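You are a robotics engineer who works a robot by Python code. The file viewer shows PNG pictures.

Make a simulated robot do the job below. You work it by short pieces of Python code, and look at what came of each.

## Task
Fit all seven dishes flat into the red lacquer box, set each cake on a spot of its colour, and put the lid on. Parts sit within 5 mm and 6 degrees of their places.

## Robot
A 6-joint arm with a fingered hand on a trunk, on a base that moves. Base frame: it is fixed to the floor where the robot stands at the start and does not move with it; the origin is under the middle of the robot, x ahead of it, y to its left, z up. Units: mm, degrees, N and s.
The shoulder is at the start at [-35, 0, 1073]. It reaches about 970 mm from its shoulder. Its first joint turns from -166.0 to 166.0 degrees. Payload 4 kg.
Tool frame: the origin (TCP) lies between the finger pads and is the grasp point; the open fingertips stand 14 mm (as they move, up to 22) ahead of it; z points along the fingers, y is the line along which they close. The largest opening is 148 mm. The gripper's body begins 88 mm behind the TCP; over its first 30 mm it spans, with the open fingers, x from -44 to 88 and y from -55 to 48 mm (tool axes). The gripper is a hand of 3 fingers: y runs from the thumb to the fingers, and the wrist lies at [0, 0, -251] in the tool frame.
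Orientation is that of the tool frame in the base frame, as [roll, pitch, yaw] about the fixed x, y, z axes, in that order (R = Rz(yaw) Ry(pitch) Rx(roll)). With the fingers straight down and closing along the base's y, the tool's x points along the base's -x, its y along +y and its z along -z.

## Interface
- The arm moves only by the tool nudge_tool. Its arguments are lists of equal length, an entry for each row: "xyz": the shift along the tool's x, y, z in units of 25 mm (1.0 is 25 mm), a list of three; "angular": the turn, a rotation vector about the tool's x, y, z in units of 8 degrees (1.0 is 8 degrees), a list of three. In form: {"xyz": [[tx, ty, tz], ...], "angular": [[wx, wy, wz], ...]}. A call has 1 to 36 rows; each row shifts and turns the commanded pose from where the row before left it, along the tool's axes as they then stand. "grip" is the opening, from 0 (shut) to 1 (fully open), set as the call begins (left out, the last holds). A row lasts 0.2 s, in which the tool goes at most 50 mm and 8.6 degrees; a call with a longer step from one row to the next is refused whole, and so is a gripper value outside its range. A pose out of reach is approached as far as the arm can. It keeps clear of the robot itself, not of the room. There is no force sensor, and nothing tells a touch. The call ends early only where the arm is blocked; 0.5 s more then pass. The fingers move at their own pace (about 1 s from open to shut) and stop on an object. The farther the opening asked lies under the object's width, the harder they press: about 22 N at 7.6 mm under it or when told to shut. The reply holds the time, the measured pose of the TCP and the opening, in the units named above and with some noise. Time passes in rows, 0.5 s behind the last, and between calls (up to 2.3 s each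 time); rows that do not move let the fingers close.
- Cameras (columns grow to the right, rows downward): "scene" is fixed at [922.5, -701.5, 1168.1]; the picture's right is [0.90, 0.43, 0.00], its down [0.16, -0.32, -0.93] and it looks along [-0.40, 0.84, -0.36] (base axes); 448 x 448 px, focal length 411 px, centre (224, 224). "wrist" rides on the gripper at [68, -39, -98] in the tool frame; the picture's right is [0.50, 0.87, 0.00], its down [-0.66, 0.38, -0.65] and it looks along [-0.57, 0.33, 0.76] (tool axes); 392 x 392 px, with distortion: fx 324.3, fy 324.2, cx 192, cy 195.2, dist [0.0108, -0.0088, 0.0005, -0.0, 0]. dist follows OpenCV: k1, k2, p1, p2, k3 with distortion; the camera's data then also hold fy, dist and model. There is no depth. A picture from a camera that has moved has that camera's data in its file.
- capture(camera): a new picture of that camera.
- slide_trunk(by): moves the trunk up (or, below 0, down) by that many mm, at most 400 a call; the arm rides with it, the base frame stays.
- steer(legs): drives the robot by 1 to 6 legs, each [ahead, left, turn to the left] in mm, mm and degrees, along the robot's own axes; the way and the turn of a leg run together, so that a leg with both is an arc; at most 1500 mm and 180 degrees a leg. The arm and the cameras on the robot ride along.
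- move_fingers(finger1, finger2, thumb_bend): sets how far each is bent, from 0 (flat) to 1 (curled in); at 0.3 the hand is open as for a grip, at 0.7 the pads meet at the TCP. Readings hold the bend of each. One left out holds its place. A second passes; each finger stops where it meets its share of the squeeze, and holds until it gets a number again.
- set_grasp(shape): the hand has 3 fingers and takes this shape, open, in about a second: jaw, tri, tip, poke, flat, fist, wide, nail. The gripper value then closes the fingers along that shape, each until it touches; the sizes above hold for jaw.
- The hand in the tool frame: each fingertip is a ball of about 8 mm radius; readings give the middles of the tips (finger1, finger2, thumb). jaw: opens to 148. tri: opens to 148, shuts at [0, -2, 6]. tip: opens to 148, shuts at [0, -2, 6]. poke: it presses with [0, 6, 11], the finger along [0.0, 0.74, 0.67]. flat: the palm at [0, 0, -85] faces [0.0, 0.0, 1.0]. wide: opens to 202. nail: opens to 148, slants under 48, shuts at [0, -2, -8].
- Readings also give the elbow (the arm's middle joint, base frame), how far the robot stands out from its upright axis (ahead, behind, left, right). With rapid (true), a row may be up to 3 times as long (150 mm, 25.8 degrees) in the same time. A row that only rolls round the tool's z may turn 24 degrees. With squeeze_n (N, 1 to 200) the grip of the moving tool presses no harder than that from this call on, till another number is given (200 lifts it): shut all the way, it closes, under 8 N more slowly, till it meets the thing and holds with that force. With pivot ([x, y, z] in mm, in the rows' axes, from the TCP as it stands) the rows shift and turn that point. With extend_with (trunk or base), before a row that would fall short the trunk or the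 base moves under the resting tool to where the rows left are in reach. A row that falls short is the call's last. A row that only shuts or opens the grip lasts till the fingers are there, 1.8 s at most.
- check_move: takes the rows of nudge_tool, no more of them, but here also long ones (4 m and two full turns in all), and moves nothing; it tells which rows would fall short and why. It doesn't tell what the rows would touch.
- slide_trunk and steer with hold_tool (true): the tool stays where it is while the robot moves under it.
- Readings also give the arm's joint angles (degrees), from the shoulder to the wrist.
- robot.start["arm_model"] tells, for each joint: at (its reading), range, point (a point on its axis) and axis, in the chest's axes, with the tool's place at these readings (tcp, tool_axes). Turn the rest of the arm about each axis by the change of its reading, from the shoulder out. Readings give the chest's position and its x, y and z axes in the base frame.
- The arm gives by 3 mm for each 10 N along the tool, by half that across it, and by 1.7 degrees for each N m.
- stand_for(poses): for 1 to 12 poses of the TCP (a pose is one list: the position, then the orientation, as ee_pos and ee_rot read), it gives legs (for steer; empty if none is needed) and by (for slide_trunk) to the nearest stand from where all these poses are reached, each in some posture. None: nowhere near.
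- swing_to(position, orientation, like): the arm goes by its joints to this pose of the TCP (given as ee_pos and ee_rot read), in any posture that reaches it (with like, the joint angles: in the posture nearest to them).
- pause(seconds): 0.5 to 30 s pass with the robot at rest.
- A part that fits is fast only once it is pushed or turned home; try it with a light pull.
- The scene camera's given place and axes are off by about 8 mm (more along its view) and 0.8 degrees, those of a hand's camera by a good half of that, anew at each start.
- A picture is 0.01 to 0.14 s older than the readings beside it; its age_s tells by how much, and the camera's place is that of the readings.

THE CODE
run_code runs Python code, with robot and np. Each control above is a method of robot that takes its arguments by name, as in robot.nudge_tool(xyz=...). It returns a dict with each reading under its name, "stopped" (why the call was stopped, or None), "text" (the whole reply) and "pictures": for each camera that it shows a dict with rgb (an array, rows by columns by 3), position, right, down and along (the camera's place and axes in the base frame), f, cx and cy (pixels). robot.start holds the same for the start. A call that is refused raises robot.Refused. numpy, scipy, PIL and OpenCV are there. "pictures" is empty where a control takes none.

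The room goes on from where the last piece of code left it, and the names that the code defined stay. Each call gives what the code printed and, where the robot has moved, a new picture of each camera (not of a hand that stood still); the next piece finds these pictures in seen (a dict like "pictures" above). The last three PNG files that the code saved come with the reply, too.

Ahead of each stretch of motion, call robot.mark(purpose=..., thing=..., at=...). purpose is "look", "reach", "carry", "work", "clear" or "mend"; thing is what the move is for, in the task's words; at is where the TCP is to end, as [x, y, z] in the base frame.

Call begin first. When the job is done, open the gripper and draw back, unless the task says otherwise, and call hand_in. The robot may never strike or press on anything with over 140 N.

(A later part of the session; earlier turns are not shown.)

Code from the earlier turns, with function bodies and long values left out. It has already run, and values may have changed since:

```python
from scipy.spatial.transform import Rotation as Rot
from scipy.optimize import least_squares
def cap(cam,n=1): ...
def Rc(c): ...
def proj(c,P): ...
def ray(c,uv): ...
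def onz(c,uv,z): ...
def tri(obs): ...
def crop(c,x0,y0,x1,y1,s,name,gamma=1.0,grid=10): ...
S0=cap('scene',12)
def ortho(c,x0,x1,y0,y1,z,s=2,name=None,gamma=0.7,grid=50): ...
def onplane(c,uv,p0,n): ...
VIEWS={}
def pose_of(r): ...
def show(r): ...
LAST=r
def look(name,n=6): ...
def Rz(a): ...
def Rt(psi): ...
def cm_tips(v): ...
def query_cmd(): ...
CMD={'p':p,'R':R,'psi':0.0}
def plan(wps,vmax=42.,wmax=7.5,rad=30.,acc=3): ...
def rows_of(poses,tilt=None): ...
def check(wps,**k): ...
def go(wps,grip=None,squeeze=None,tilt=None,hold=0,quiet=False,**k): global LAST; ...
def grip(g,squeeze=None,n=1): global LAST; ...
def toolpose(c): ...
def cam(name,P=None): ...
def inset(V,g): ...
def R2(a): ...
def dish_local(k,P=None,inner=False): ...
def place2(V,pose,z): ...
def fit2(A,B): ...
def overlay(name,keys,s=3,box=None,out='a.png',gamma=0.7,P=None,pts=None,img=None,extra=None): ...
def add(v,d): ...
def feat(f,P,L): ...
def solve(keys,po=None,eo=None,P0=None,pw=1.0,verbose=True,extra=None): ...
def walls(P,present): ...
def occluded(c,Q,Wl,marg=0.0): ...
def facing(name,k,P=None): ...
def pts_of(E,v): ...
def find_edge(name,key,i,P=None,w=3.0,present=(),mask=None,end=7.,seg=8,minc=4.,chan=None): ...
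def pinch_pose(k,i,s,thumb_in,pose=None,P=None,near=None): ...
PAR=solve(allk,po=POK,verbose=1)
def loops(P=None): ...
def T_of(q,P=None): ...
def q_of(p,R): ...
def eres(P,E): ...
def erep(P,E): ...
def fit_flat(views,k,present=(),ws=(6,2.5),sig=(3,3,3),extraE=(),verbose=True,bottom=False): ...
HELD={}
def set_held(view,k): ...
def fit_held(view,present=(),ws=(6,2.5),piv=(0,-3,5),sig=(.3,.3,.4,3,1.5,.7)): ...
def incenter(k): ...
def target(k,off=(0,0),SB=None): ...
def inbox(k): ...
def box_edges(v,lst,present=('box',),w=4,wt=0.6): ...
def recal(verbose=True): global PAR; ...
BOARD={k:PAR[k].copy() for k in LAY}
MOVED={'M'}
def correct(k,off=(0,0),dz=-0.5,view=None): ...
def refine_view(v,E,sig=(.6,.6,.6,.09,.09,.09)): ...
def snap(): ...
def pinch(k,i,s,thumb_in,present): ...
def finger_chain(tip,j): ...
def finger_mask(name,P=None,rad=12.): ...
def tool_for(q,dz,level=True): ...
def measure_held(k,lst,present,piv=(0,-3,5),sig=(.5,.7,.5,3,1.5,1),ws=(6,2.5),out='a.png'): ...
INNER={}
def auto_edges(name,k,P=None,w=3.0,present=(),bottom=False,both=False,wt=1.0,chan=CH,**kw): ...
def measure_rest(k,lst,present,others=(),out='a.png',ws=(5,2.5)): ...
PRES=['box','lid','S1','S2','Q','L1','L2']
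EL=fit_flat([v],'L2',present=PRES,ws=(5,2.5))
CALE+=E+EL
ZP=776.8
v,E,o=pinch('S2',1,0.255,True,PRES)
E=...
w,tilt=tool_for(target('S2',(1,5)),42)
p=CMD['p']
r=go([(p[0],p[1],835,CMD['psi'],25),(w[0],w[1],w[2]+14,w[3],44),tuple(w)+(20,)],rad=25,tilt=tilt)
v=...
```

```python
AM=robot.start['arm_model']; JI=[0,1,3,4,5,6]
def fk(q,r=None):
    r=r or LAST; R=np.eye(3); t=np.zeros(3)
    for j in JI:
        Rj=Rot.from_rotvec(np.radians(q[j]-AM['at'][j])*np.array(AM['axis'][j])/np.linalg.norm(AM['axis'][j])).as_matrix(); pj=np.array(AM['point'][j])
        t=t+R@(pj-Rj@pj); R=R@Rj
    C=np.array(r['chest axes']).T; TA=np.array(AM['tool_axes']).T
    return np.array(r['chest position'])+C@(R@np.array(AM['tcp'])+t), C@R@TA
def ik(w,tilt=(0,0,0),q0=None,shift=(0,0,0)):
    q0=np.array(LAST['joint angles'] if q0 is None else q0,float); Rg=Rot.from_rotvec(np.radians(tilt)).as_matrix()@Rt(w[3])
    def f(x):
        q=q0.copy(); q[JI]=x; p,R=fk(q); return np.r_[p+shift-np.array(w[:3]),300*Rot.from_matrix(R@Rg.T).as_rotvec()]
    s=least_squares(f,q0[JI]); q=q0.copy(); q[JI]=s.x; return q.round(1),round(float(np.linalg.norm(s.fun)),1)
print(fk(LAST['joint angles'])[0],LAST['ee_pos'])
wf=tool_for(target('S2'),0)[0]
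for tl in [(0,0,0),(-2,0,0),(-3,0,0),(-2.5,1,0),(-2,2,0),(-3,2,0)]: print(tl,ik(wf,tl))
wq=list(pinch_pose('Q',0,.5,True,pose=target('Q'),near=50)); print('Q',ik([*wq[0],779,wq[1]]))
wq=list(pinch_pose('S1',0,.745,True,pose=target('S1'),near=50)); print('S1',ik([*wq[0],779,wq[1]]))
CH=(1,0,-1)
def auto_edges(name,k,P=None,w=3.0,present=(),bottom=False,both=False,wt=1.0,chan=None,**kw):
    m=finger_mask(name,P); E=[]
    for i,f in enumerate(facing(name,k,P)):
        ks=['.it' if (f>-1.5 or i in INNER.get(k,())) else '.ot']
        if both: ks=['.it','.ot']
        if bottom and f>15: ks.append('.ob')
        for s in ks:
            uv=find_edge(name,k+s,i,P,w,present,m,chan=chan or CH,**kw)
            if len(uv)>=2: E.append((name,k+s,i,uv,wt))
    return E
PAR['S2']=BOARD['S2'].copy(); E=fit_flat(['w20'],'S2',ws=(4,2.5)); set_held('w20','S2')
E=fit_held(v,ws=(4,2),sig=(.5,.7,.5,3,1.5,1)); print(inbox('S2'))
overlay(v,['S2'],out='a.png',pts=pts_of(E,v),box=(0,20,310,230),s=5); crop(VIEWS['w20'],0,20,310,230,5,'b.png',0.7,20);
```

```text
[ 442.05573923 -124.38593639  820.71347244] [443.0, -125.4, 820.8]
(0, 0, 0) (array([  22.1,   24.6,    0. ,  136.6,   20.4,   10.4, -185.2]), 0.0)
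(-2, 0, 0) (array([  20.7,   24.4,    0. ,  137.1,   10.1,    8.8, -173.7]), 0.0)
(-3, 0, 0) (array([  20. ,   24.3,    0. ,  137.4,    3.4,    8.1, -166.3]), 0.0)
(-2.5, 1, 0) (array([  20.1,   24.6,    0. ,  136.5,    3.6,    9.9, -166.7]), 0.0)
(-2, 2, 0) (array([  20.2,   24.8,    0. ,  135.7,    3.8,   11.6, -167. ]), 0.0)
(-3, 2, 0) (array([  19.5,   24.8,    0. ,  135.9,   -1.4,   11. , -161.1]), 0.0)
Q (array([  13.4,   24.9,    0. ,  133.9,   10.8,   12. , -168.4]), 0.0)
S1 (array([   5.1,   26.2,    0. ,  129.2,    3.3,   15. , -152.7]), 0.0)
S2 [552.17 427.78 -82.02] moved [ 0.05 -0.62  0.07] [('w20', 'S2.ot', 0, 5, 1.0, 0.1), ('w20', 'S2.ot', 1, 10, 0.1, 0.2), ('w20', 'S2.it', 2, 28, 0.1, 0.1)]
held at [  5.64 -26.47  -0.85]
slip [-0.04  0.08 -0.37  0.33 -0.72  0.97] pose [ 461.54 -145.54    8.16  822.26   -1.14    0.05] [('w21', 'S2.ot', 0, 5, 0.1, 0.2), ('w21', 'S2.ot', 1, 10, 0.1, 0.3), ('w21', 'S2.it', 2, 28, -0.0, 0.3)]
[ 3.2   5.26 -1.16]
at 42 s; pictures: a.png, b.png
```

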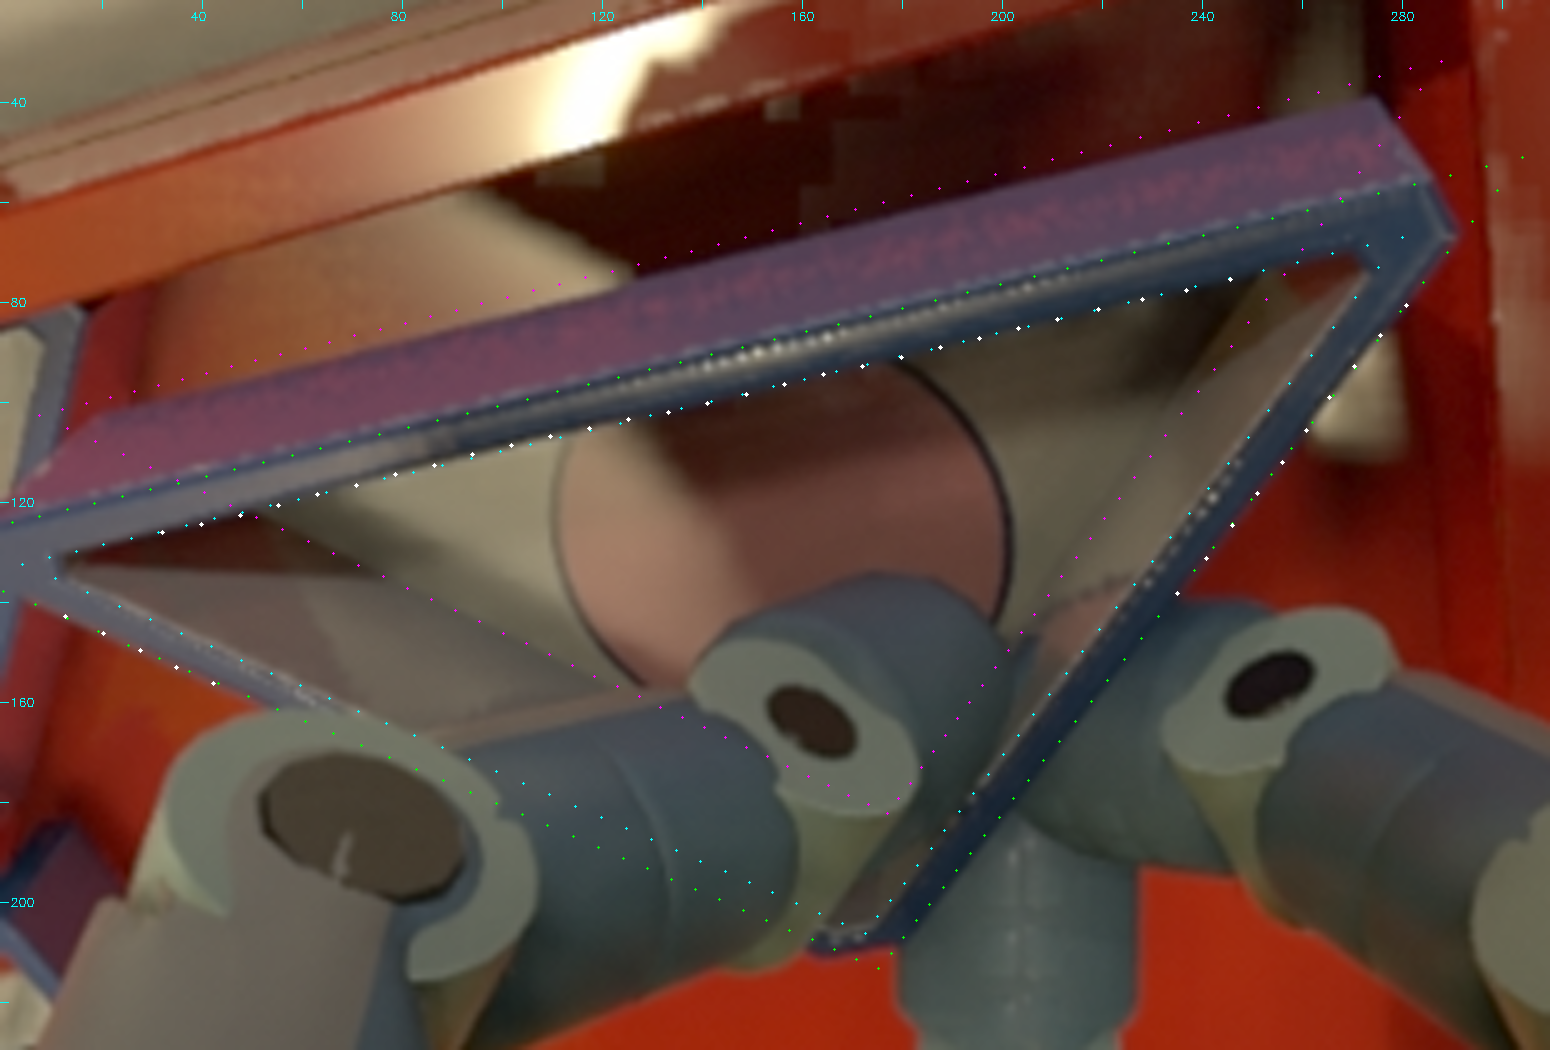

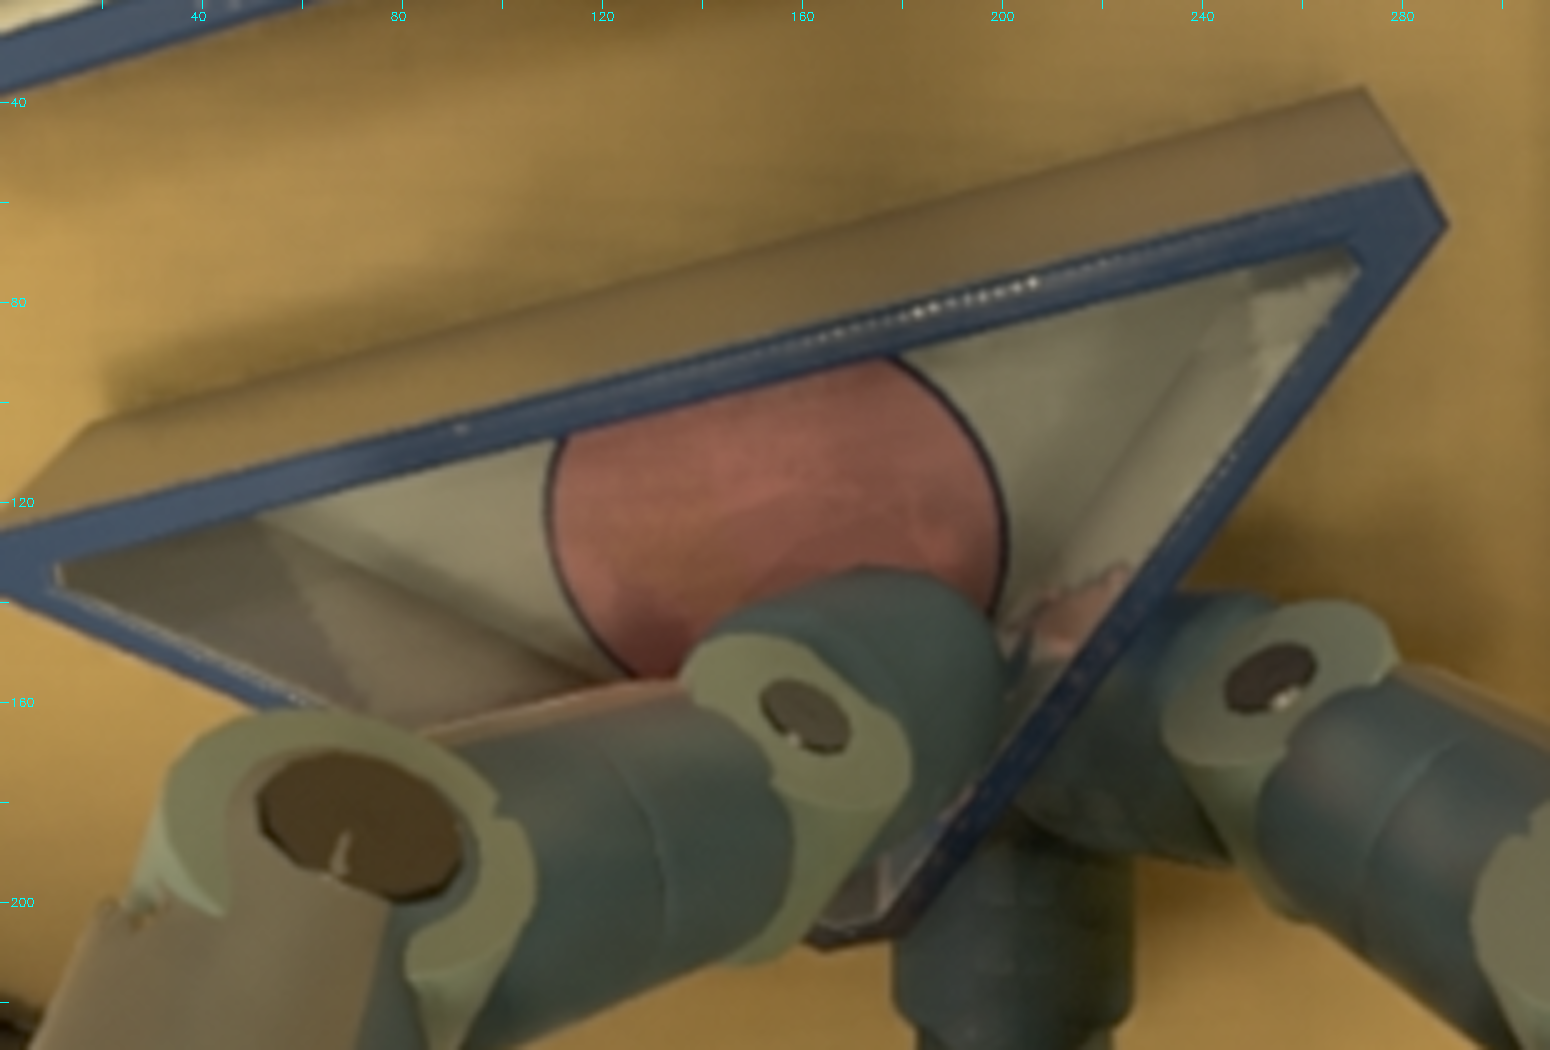

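```python
def tool_tilted(q,dz,tilt):
    ztop=PAR['boxd'][3]+PAR['dd'][1]+dz; Tl=Rot.from_rotvec(np.radians(tilt)).as_matrix(); psi=CMD['psi']
    for i in range(3):
        psi+=(q[2]-q_of(np.zeros(3),Tl@Rt(psi)@HELD['R'])[2]+180)%360-180
    return np.r_[np.r_[q[:2],ztop]-Tl@Rt(psi)@HELD['p'],psi]
TILT=(-2.6,1.6,0)
w=tool_tilted(target('S2',(0.5,3)),5,TILT); print(w,ik(w,TILT),ik(tool_tilted(target('S2'),0,TILT),TILT))
r=go([tuple(w)+(12,)],tilt=TILT)
BL=[('box.ot',3),('box.it',3),('box.it',2),('box.ot',2),('box.it',0),('box.it',1)]
v=measure_held('S2',BL,['box','M','P','S2'],ws=(4,2))
```

```text
[ 441.11901775 -128.29655042  782.10968183   55.17673513] (array([  20.2,   23.9,    0. ,  136.8,    1.8,   10.8, -167.1]), 0.0) (array([  20.6,   24.8,    0. ,  136.5,    2.3,   10.1, -168. ]), 0.0)
t 43.7 rows 6 stopped None pos [ 441.7 -129.   781.8] err [ 0.6 -0.7 -0.3] rot err [-0.15 -0.3   0.25] open 2.4 q [20.4, 23.8, 0.0, 137.1, 2.0, 10.4, -167.6]
view w22
slip [-0.19  0.1  -0.29 -0.55 -0.93  0.11] pose [ 460.91 -149.27    9.39  784.9    -1.15    0.92] [('w22', 'S2.ot', 0, 5, 0.0, 0.1), ('w22', 'S2.ot', 1, 10, -0.1, 0.3), ('w22', 'S2.it', 2, 28, 0.0, 0.2)]
view [-0.13 -0.73 -0.4  -0.12 -0.   -0.02] [('w22', 'box.ot', 3, 19, -0.2, 0.5), ('w22', 'box.it', 3, 15, 0.5, 0.7), ('w22', 'box.it', 2, 3, 0.3, 0.0), ('w22', 'box.it', 0, 43, -0.1, 0.6)]
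view [-0.14 -0.75 -0.42 -0.12 -0.   -0.03] [('w22', 'box.ot', 3, 19, -0.3, 0.5), ('w22', 'box.it', 3, 15, 0.4, 0.7), ('w22', 'box.it', 2, 4, 0.2, 0.0), ('w22', 'box.it', 0, 43, -0.1, 0.6)]
in box [1.7  0.96 0.04] tilt [-1.3  0.9] foot [5.1 5.1 7.1]
at 44 s; pictures: scene, wrist, a.png
```

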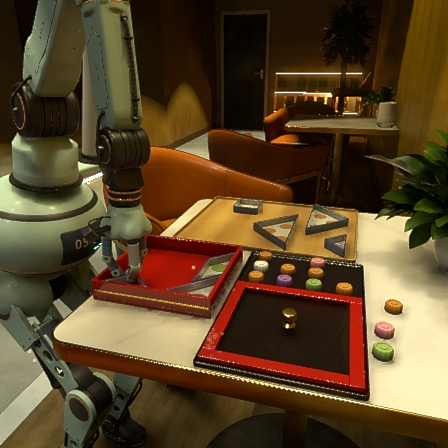

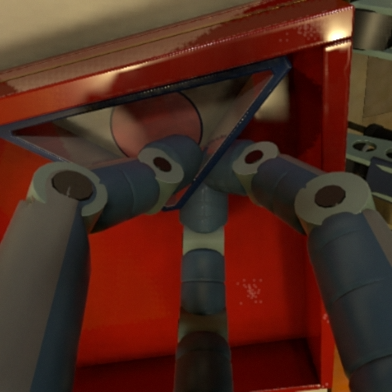

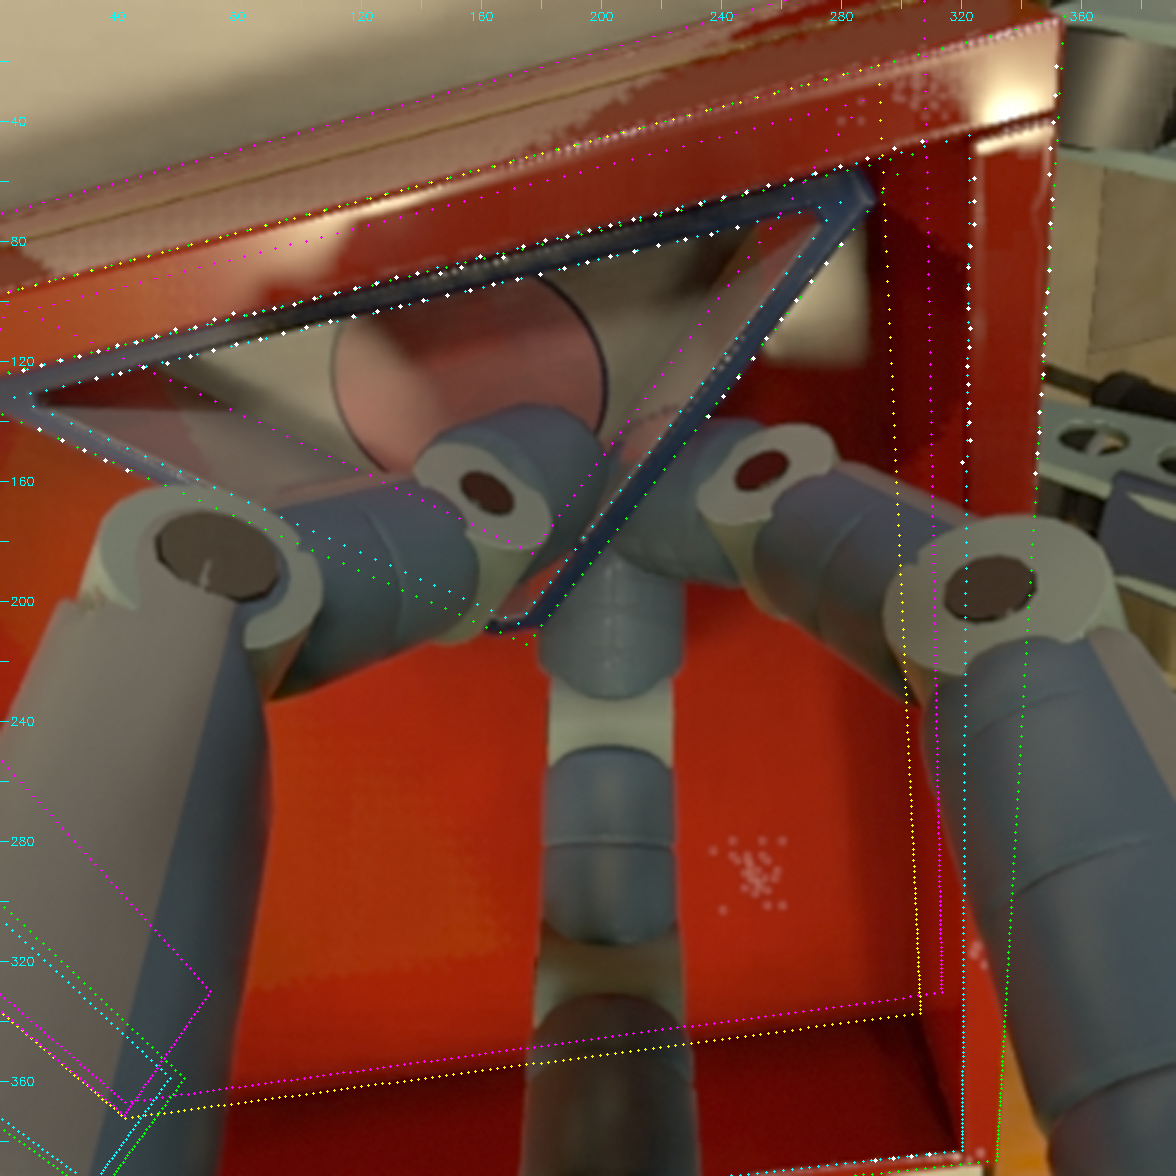

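```python
E21=box_edges('w21',[('box.ot',3),('box.it',2),('box.ot',2),('box.it',0),('box.ob',0)],present=['box'],w=2.5,wt=0.4)
E22=box_edges('w22',[('box.ot',3),('box.it',2),('box.it',0),('box.ob',0)],present=['box'],w=2.5,wt=0.4)
print(erep(PAR,E21+E22))
CALE+=E21+E22; recal(); PAR['boxd'][3]=758.0; print(erep(PAR,E21+E22))
q=PAR['S2'].copy(); PAR['S2']=BOARD['S2'].copy(); E=fit_flat(['w20'],'S2',ws=(4,2.5)); set_held('w20','S2')
E=fit_held('w21',ws=(4,2),sig=(.5,.7,.5,3,1.5,1)); E=fit_held('w22',ws=(3,2),sig=(.5,.7,.5,3,1.5,1)); print(inbox('S2'),(loops()['S2.ob'][:,2]-758).round(1))
```

```text
[('w21', 'box.ot', 3, 22, 0.1, 0.3), ('w21', 'box.it', 2, 21, -0.3, 0.1), ('w21', 'box.ot', 2, 16, 0.7, 0.5), ('w21', 'box.it', 0, 46, 0.9, 0.5), ('w21', 'box.ob', 0, 23, -1.4, 0.8), ('w22', 'box.ot', 3, 19, -0.3, 0.5), ('w22', 'box.it', 2, 4, 0.2, 0.0), ('w22', 'box.it', 0, 43, -0.1, 0.6), ('w22', 'box.ob', 0, 40, 0.9, 0.3)]
wc [-1.99 -3.54  0.25  0.23 -0.32 -0.45]
box [498.77 -51.05   9.38]
boxd [790.21 118.24 110.53 757.18 749.38]
dd [776.1   20.77 220.16   0.85   2.88]
{'v_w0': [0.37, 0.07, 0.42, -0.04, -0.07, -0.0], 'v_w1': [-0.22, 1.75, 0.7, -0.23, -0.15, -0.05], 'v_w10': [0.36, 0.02, -0.15, -0.04, -0.01, 0.02], 'v_w18': [-0.14, -0.09, 0.48, -0.02, -0.0, 0.0], 'v_w2': [-0.18, -0.03, -0.2, 0.04, 0.01, 0.01], 'v_w21': [0.63, -0.13, 0.17, -0.32, 0.02, -0.09], 'v_w22': [-0.54, -0.12, -0.96, 0.07, 0.01, -0.01], 'v_w3': [-0.22, 0.49, -0.5, 0.01, 0.01, 0.12], 'v_w4': [0.17, 0.0, 0.6, 0.02, -0.04, -0.01], 'v_w6': [-0.27, -0.29, 0.14, -0.01, 0.01, 0.01], 'v_w7': [-0.11, 0.06, -0.18, 0.0, 0.0, 0.0], 'v_w8': [-0.0, -0.06, -0.03, 0.0, -0.01, -0.01]}
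[('w21', 'box.ot', 3, 22, 0.1, 0.4), ('w21', 'box.it', 2, 21, -0.3, 0.1), ('w21', 'box.ot', 2, 16, 0.7, 0.5), ('w21', 'box.it', 0, 46, 0.4, 0.5), ('w21', 'box.ob', 0, 23, -1.3, 0.8), ('w22', 'box.ot', 3, 19, 0.1, 0.5), ('w22', 'box.it', 2, 4, 0.1, 0.0), ('w22', 'box.it', 0, 43, -0.2, 0.6), ('w22', 'box.ob', 0, 40, 0.3, 0.3)]
S2 [552.06 427.91 -82.03] moved [ 0.02 -0.66  0.07] [('w20', 'S2.ot', 0, 5, 0.8, 0.1), ('w20', 'S2.ot', 1, 10, 0.1, 0.2), ('w20', 'S2.it', 2, 28, 0.1, 0.1)]
held at [  5.8  -26.43  -0.79]
slip [-0.04  0.12 -0.35  0.14 -0.66  0.9 ] pose [ 461.66 -145.11    8.18  822.9    -1.22    0.17] [('w21', 'S2.ot', 0, 5, 0.1, 0.2), ('w21', 'S2.ot', 1, 10, 0.1, 0.2), ('w21', 'S2.it', 2, 28, -0.0, 0.3)]
slip [-0.18  0.1  -0.28 -0.55 -0.9   0.11] pose [ 460.25 -149.47    9.44  783.78   -1.06    1.13] [('w22', 'S2.ot', 0, 5, 0.1, 0.1), ('w22', 'S2.ot', 1, 10, -0.1, 0.3), ('w22', 'S2.it', 2, 28, 0.0, 0.2)]
[1.23 1.26 0.07] [4.1 4.5 6.5]
at 44 s; pictures: none, as the robot has not moved
```

```python
w=correct('S2',off=(0,0.1),view='w22',dz=0.2)
r=go([w+(3,)],acc=2,tilt=TILT)
v=measure_held('S2',[('box.ot',3),('box.it',3),('box.it',2),('box.it',0),('box.ob',0)],['box','M','P','S2'],ws=(4,2))
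```

```text
correction [-1.   -1.33] -4.81 -0.07
t 44.5 rows 3 stopped None pos [ 440.6 -129.7  778.3] err [ 0.5 -0.1  1. ] rot err [-0.15 -0.29  0.31] open 2.4 q [20.6, 24.4, 0.0, 137.3, 2.4, 9.6, -168.2]
view w23
slip [-0.02  0.17 -0.15  0.21 -0.66 -0.09] pose [ 458.14 -149.42    9.55  779.96   -0.69    0.52] [('w23', 'S2.ot', 0, 5, 0.1, 0.1), ('w23', 'S2.ot', 1, 10, 0.1, 0.2), ('w23', 'S2.it', 2, 28, 0.0, 0.2)]
view [ 0.2  -0.59 -0.03  0.09  0.06 -0.02] [('w23', 'box.ot', 3, 18, -0.5, 0.6), ('w23', 'box.it', 3, 14, 0.7, 0.9), ('w23', 'box.it', 0, 33, -0.3, 0.6), ('w23', 'box.ob', 0, 38, 0.3, 0.1)]
view [ 0.24 -0.6  -0.    0.1   0.07 -0.04] [('w23', 'box.ot', 3, 17, -0.5, 0.5), ('w23', 'box.it', 3, 14, 0.6, 0.7), ('w23', 'box.it', 0, 36, -0.3, 0.5), ('w23', 'box.ob', 0, 41, 0.3, 0.1)]
in box [-0.72  1.01  0.13] tilt [-0.6  0.6] foot [0.7 0.8 1.9]
at 45 s; pictures: scene, wrist, a.png
```

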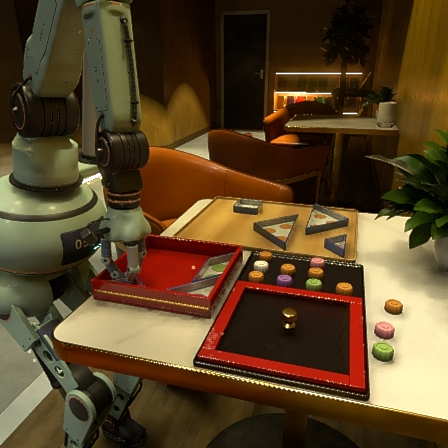

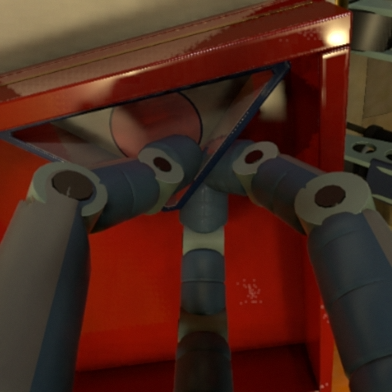

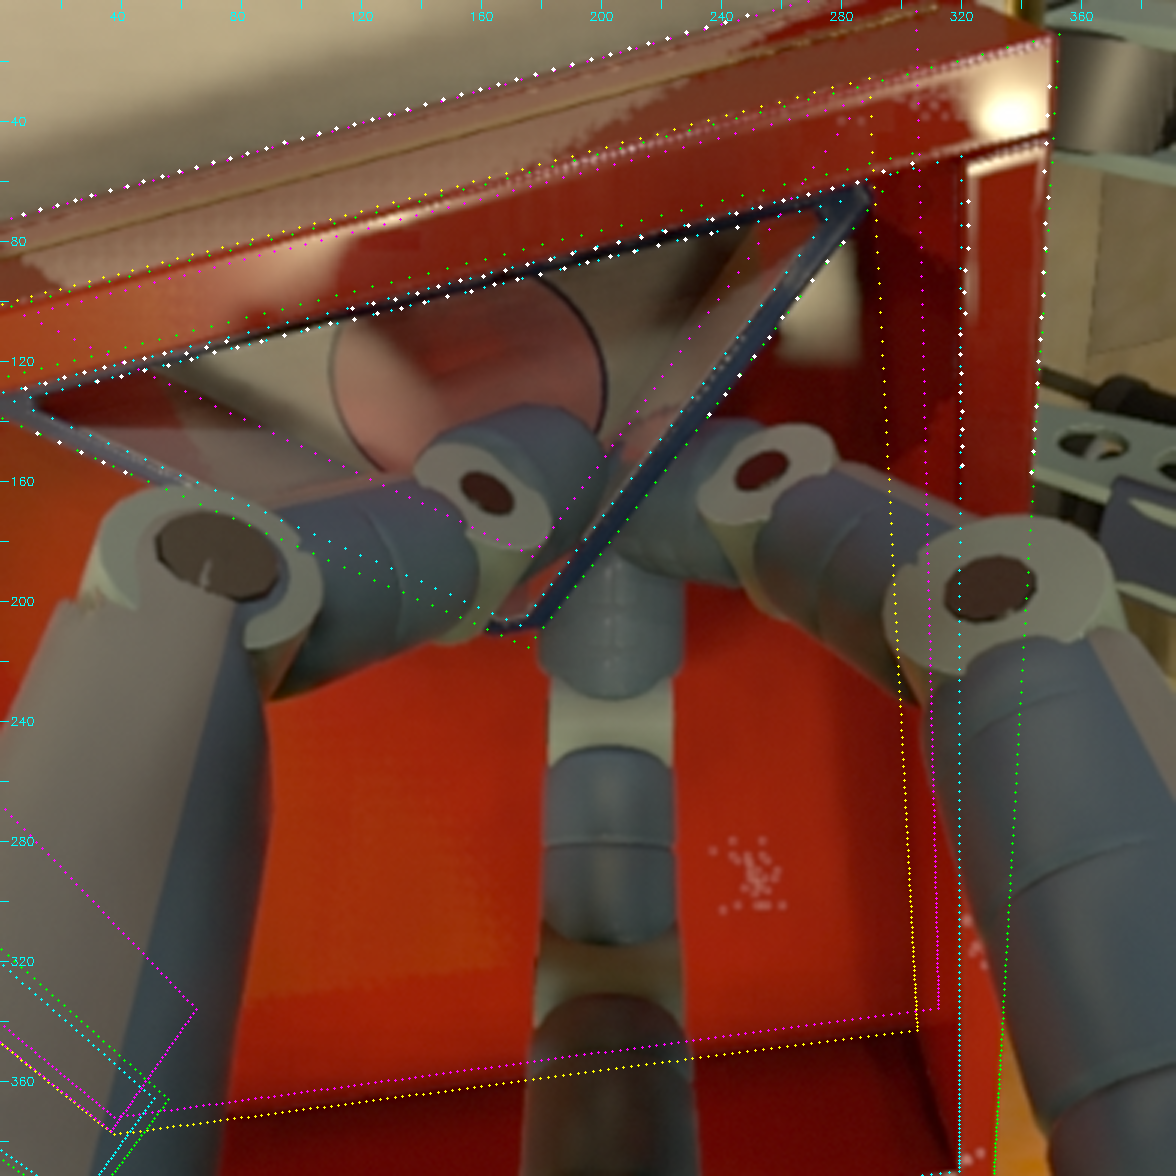

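```python
w=correct('S2',off=(-0.2,0),view=v,dz=0.2)
r=go([w+(3,)],acc=1,tilt=TILT)
robot.mark(purpose='clear',thing='small triangle dish',at=[CMD['p'][0],CMD['p'][1],830])
r=grip(0.125)
PAR['S2'][:3]=target('S2')
v=measure_rest('S2',[('box.ot',3),('box.it',3),('box.it',2),('box.it',0),('box.ob',0)],['box','M','P','S2'],ws=(4,2))
```

```text
correction [ 0.73 -0.87] -0.93 -0.13
t 45.1 rows 1 stopped None pos [ 440.8 -131.6  777.8] err [-0.  -1.1  1.4] rot err [-0.14 -0.29  0.45] open 2.4 q [20.7, 24.7, 0.0, 137.1, 2.6, 9.3, -168.6]
t 46.5 grip: open 18.6 tips [[12.8, 7.0, 5.7], [-15.2, 8.2, 6.2], [0.1, -17.7, 6.0]] err [ 0.5 -0.1  1.3] [-0.17 -0.15 -0.16] None
view w24
view [ 0.82  0.51 -0.72  0.08  0.02  0.02] [('w24', 'box.ot', 3, 15, 0.0, 0.5), ('w24', 'box.it', 3, 4, 0.7, 0.6), ('w24', 'box.it', 0, 42, -0.2, 0.4), ('w24', 'box.ob', 0, 42, 0.3, 0.6)]
view [ 1.1   0.48 -0.38  0.1   0.04 -0.01] [('w24', 'box.ot', 3, 15, -0.3, 0.5), ('w24', 'box.it', 3, 10, 0.6, 0.3), ('w24', 'box.it', 0, 42, -0.3, 0.4), ('w24', 'box.ob', 0, 43, 0.3, 0.1)]
S2 [ 459.54 -150.52    9.72  778.77] moved [0.3  0.4  0.34] [('w24', 'S2.ot', 0, 3, -0.0, 0.0), ('w24', 'S2.ot', 1, 7, -0.0, 0.2)]
S2 in box [0.36 0.34 0.34]
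at 47 s; pictures: scene, wrist, a.png
```

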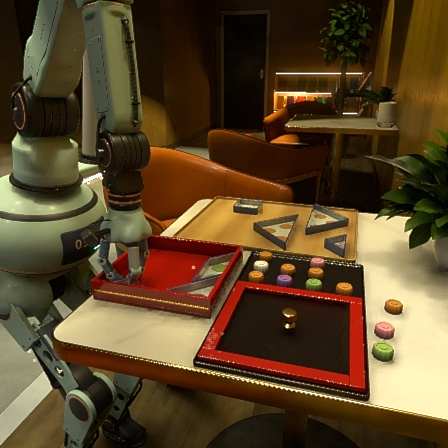

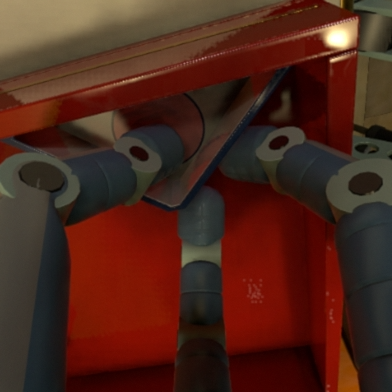

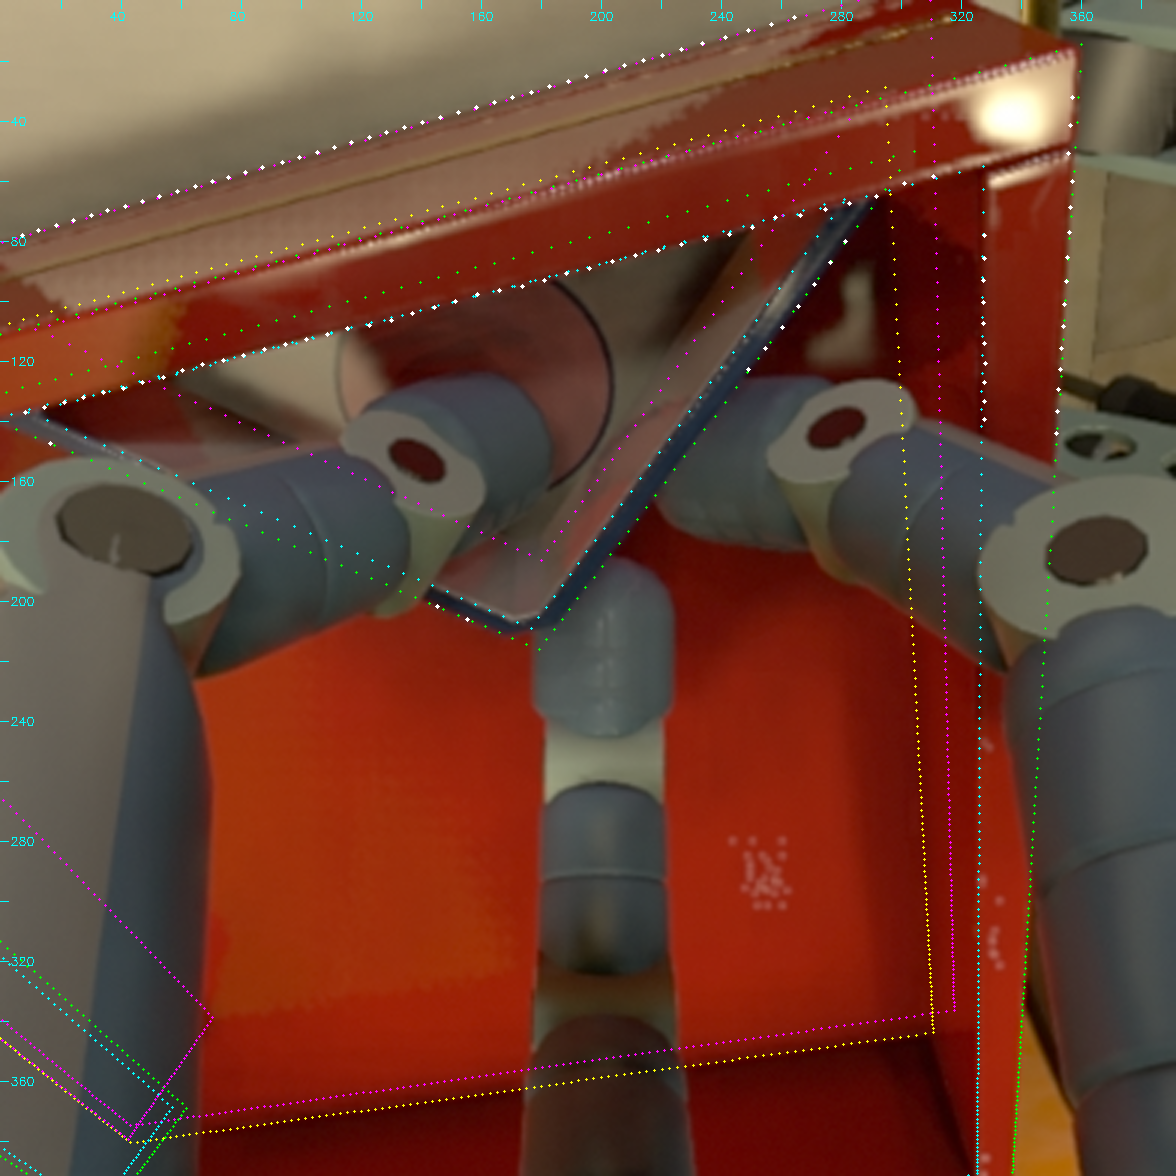

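```python
PAR['Q']=np.array([475.5,405.5,-36.9]); BOARD['Q']=PAR['Q'].copy()
xy,psi=pinch_pose('Q',0,0.5,True,near=10); print(xy,psi)
robot.mark(purpose='reach',thing='square dish',at=[xy[0],xy[1],776])
p=CMD['p']
r=go([(p[0],p[1],835,CMD['psi']-1,20),(xy[0],xy[1],840,psi,44)],rad=30,grip=0.125)
v=snap(); overlay(v,['Q'],out='a.png')
Sx=cap('scene',8)
def scene_box(Sx):
    global S0
    keep=S0; S0=dict(S0); S0['rgb']=Sx['rgb']; E=[]
    for key,i in [('box.ot',3),('box.it',3),('box.ot',0),('box.ob',0),('box.ot',1),('box.ob',1)]:
        uv=find_edge('scene',key,i,w=2.0,present=['box'])
        if len(uv)>1: E.append(('scene',key,i,uv,1))
    S0=keep; return erep(PAR,E)
print(scene_box(S0)); print(scene_box(Sx))
overlay('scene',['box.ot','box.ob','M.ot','P.ot','S2.ot'],img=Sx['rgb'],box=(80,220,260,330),s=7,out='b.png');
```

```text
[469.85936574 445.13316204] 8.100000000000023
t 50.6 rows 18 stopped None pos [469.  447.8 839.9] err [-0.9  2.7 -0.1] rot err [-0.24  0.27  0.1 ] open 18.7 q [-54.3, 38.9, 0.0, 91.3, -11.2, 44.9, -36.5]
view w25
[('scene', 'box.ot', 3, 8, 0.2, 0.3), ('scene', 'box.it', 3, 5, 0.1, 0.0), ('scene', 'box.ot', 0, 13, 0.1, 0.3), ('scene', 'box.ob', 0, 14, 0.1, 0.1), ('scene', 'box.ot', 1, 7, 0.2, 0.1), ('scene', 'box.ob', 1, 7, -0.0, 0.0)]
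[('scene', 'box.ot', 3, 8, 0.5, 0.3), ('scene', 'box.it', 3, 7, 0.1, 0.0), ('scene', 'box.ot', 0, 10, 0.1, 1.1), ('scene', 'box.ob', 0, 14, 0.1, 0.1), ('scene', 'box.ot', 1, 7, 0.2, 0.1), ('scene', 'box.ob', 1, 7, -0.1, 0.1)]
at 51 s; pictures: scene, wrist, a.png, b.png
```

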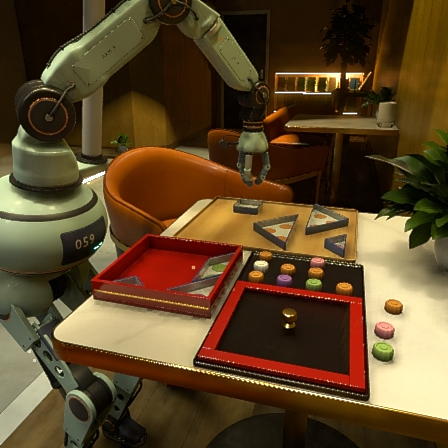

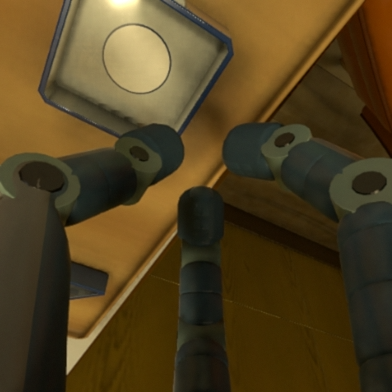

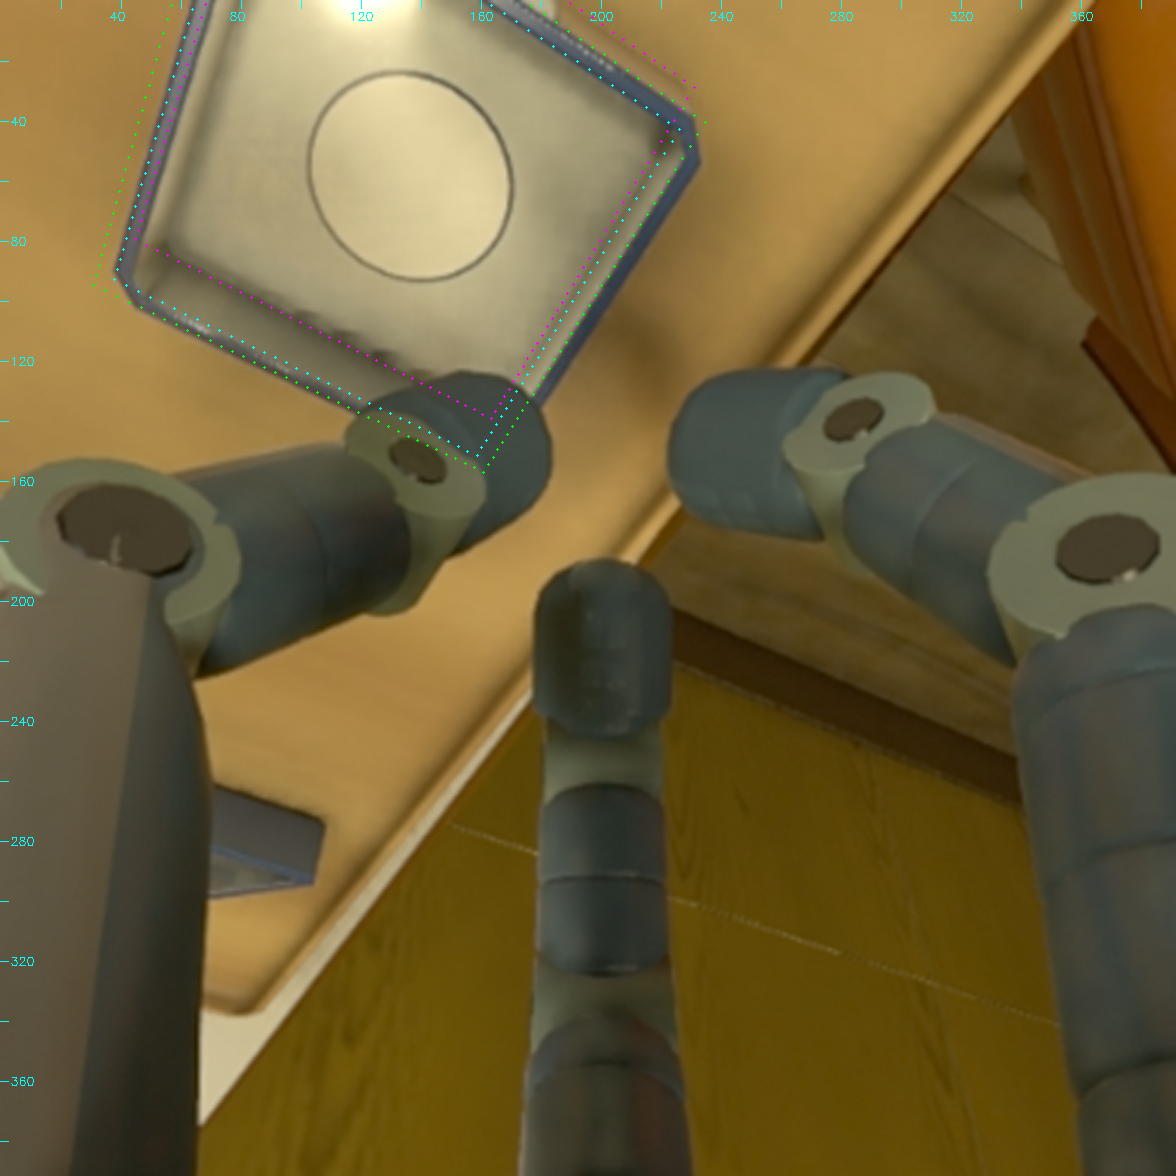

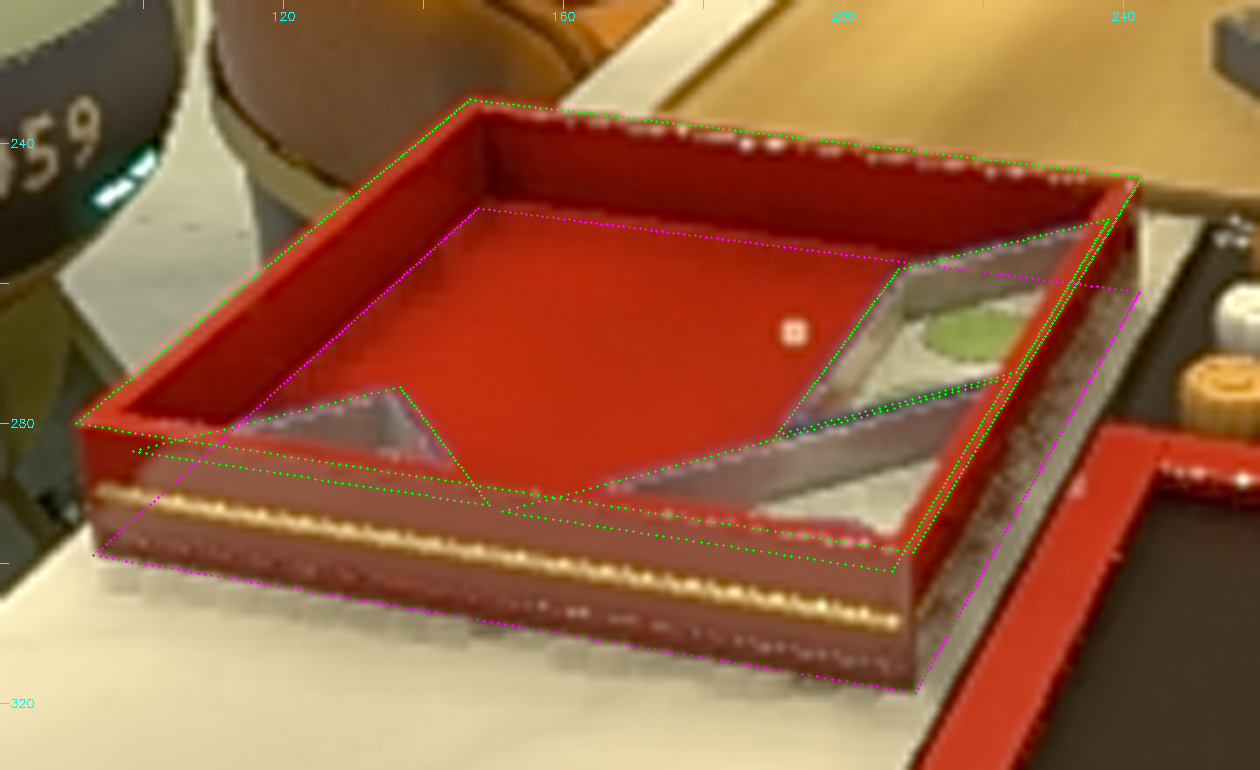

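```python
PRES=['box','lid','S1','Q','L1','L2']
PAR['Q'][:2]+=[-0.5,2]
E=fit_flat([v],'Q',present=PRES,ws=(6,4,2.5)); BOARD['Q']=PAR['Q'].copy(); EQ25=E
def pinch(k,i,s,thumb_in,present,g=0.19):
    xy,psi=pinch_pose(k,i,s,thumb_in); print('pinch at',xy,psi)
    r=go([(xy[0],xy[1],800,psi,25),(xy[0],xy[1],ZP,psi,14)],rad=8,grip=g)
    v=snap(); E=fit_flat([v],k,present=present,ws=(6,2.5)); c=cam(v)
    xy2,psi2=pinch_pose(k,i,s,thumb_in); o=c['toolR'].T@(np.r_[xy2,ZP]-c['toolp']); print('wall offset in tool',o.round(2),round(psi2-psi,2))
    return v,E,o
v,E,o=pinch('Q',0,0.5,True,PRES)
overlay(v,['Q'],out='b.png',pts=pts_of(E,v))
if abs(o[1])<2.5:
    r=grip(0.0); v2=snap(); MOVED.add('Q'); E=fit_flat([v2],'Q',ws=(8,4,2.5)); set_held(v2,'Q'); overlay(v2,['Q'],out='a.png',pts=pts_of(E,v2))
```

```text
Q [475.66 408.22 -37.17] moved [ 0.66  0.72 -0.27] [('w25', 'Q.ot', 0, 10, 0.5, 0.0), ('w25', 'Q.it', 1, 7, 0.3, 0.1), ('w25', 'Q.ot', 2, 10, 0.6, 0.1), ('w25', 'Q.ot', 3, 7, 0.5, 0.0)]
pinch at [470.20597076 447.88135157] 7.83045138679978
t 52.1 rows 6 stopped None pos [469.9 447.8 778. ] err [-0.3 -0.1  1.2] rot err [-0.23  0.17  0.37] open 28.0 q [-53.4, 45.6, 0.0, 90.6, -12.5, 38.8, -35.7]
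view w26
Q [475.04 408.86 -37.05] moved [-0.62  0.64  0.12] [('w26', 'Q.ot', 0, 7, 0.0, 0.1), ('w26', 'Q.it', 1, 20, 0.0, 0.1), ('w26', 'Q.ot', 3, 5, 0.3, 0.0)]
wall offset in tool [-0.76  0.47  0.52] 0.12
t 53.6 grip: open 1.1 tips [[4.9, 4.4, 5.8], [-5.3, 4.1, 5.3], [0.8, -9.2, 6.3]] err [-0.5 -0.2  1.3] [-0.13  0.18  0.37] None
view w27
Q [475.38 409.59 -36.94] moved [0.35 0.73 0.11] [('w27', 'Q.ot', 0, 3, 0.1, 0.1), ('w27', 'Q.it', 1, 20, 0.0, 0.0), ('w27', 'Q.ot', 3, 3, 0.6, 0.2)]
held at [ -1.17 -38.86   1.44]
at 54 s; pictures: scene, wrist, b.png, a.png
```

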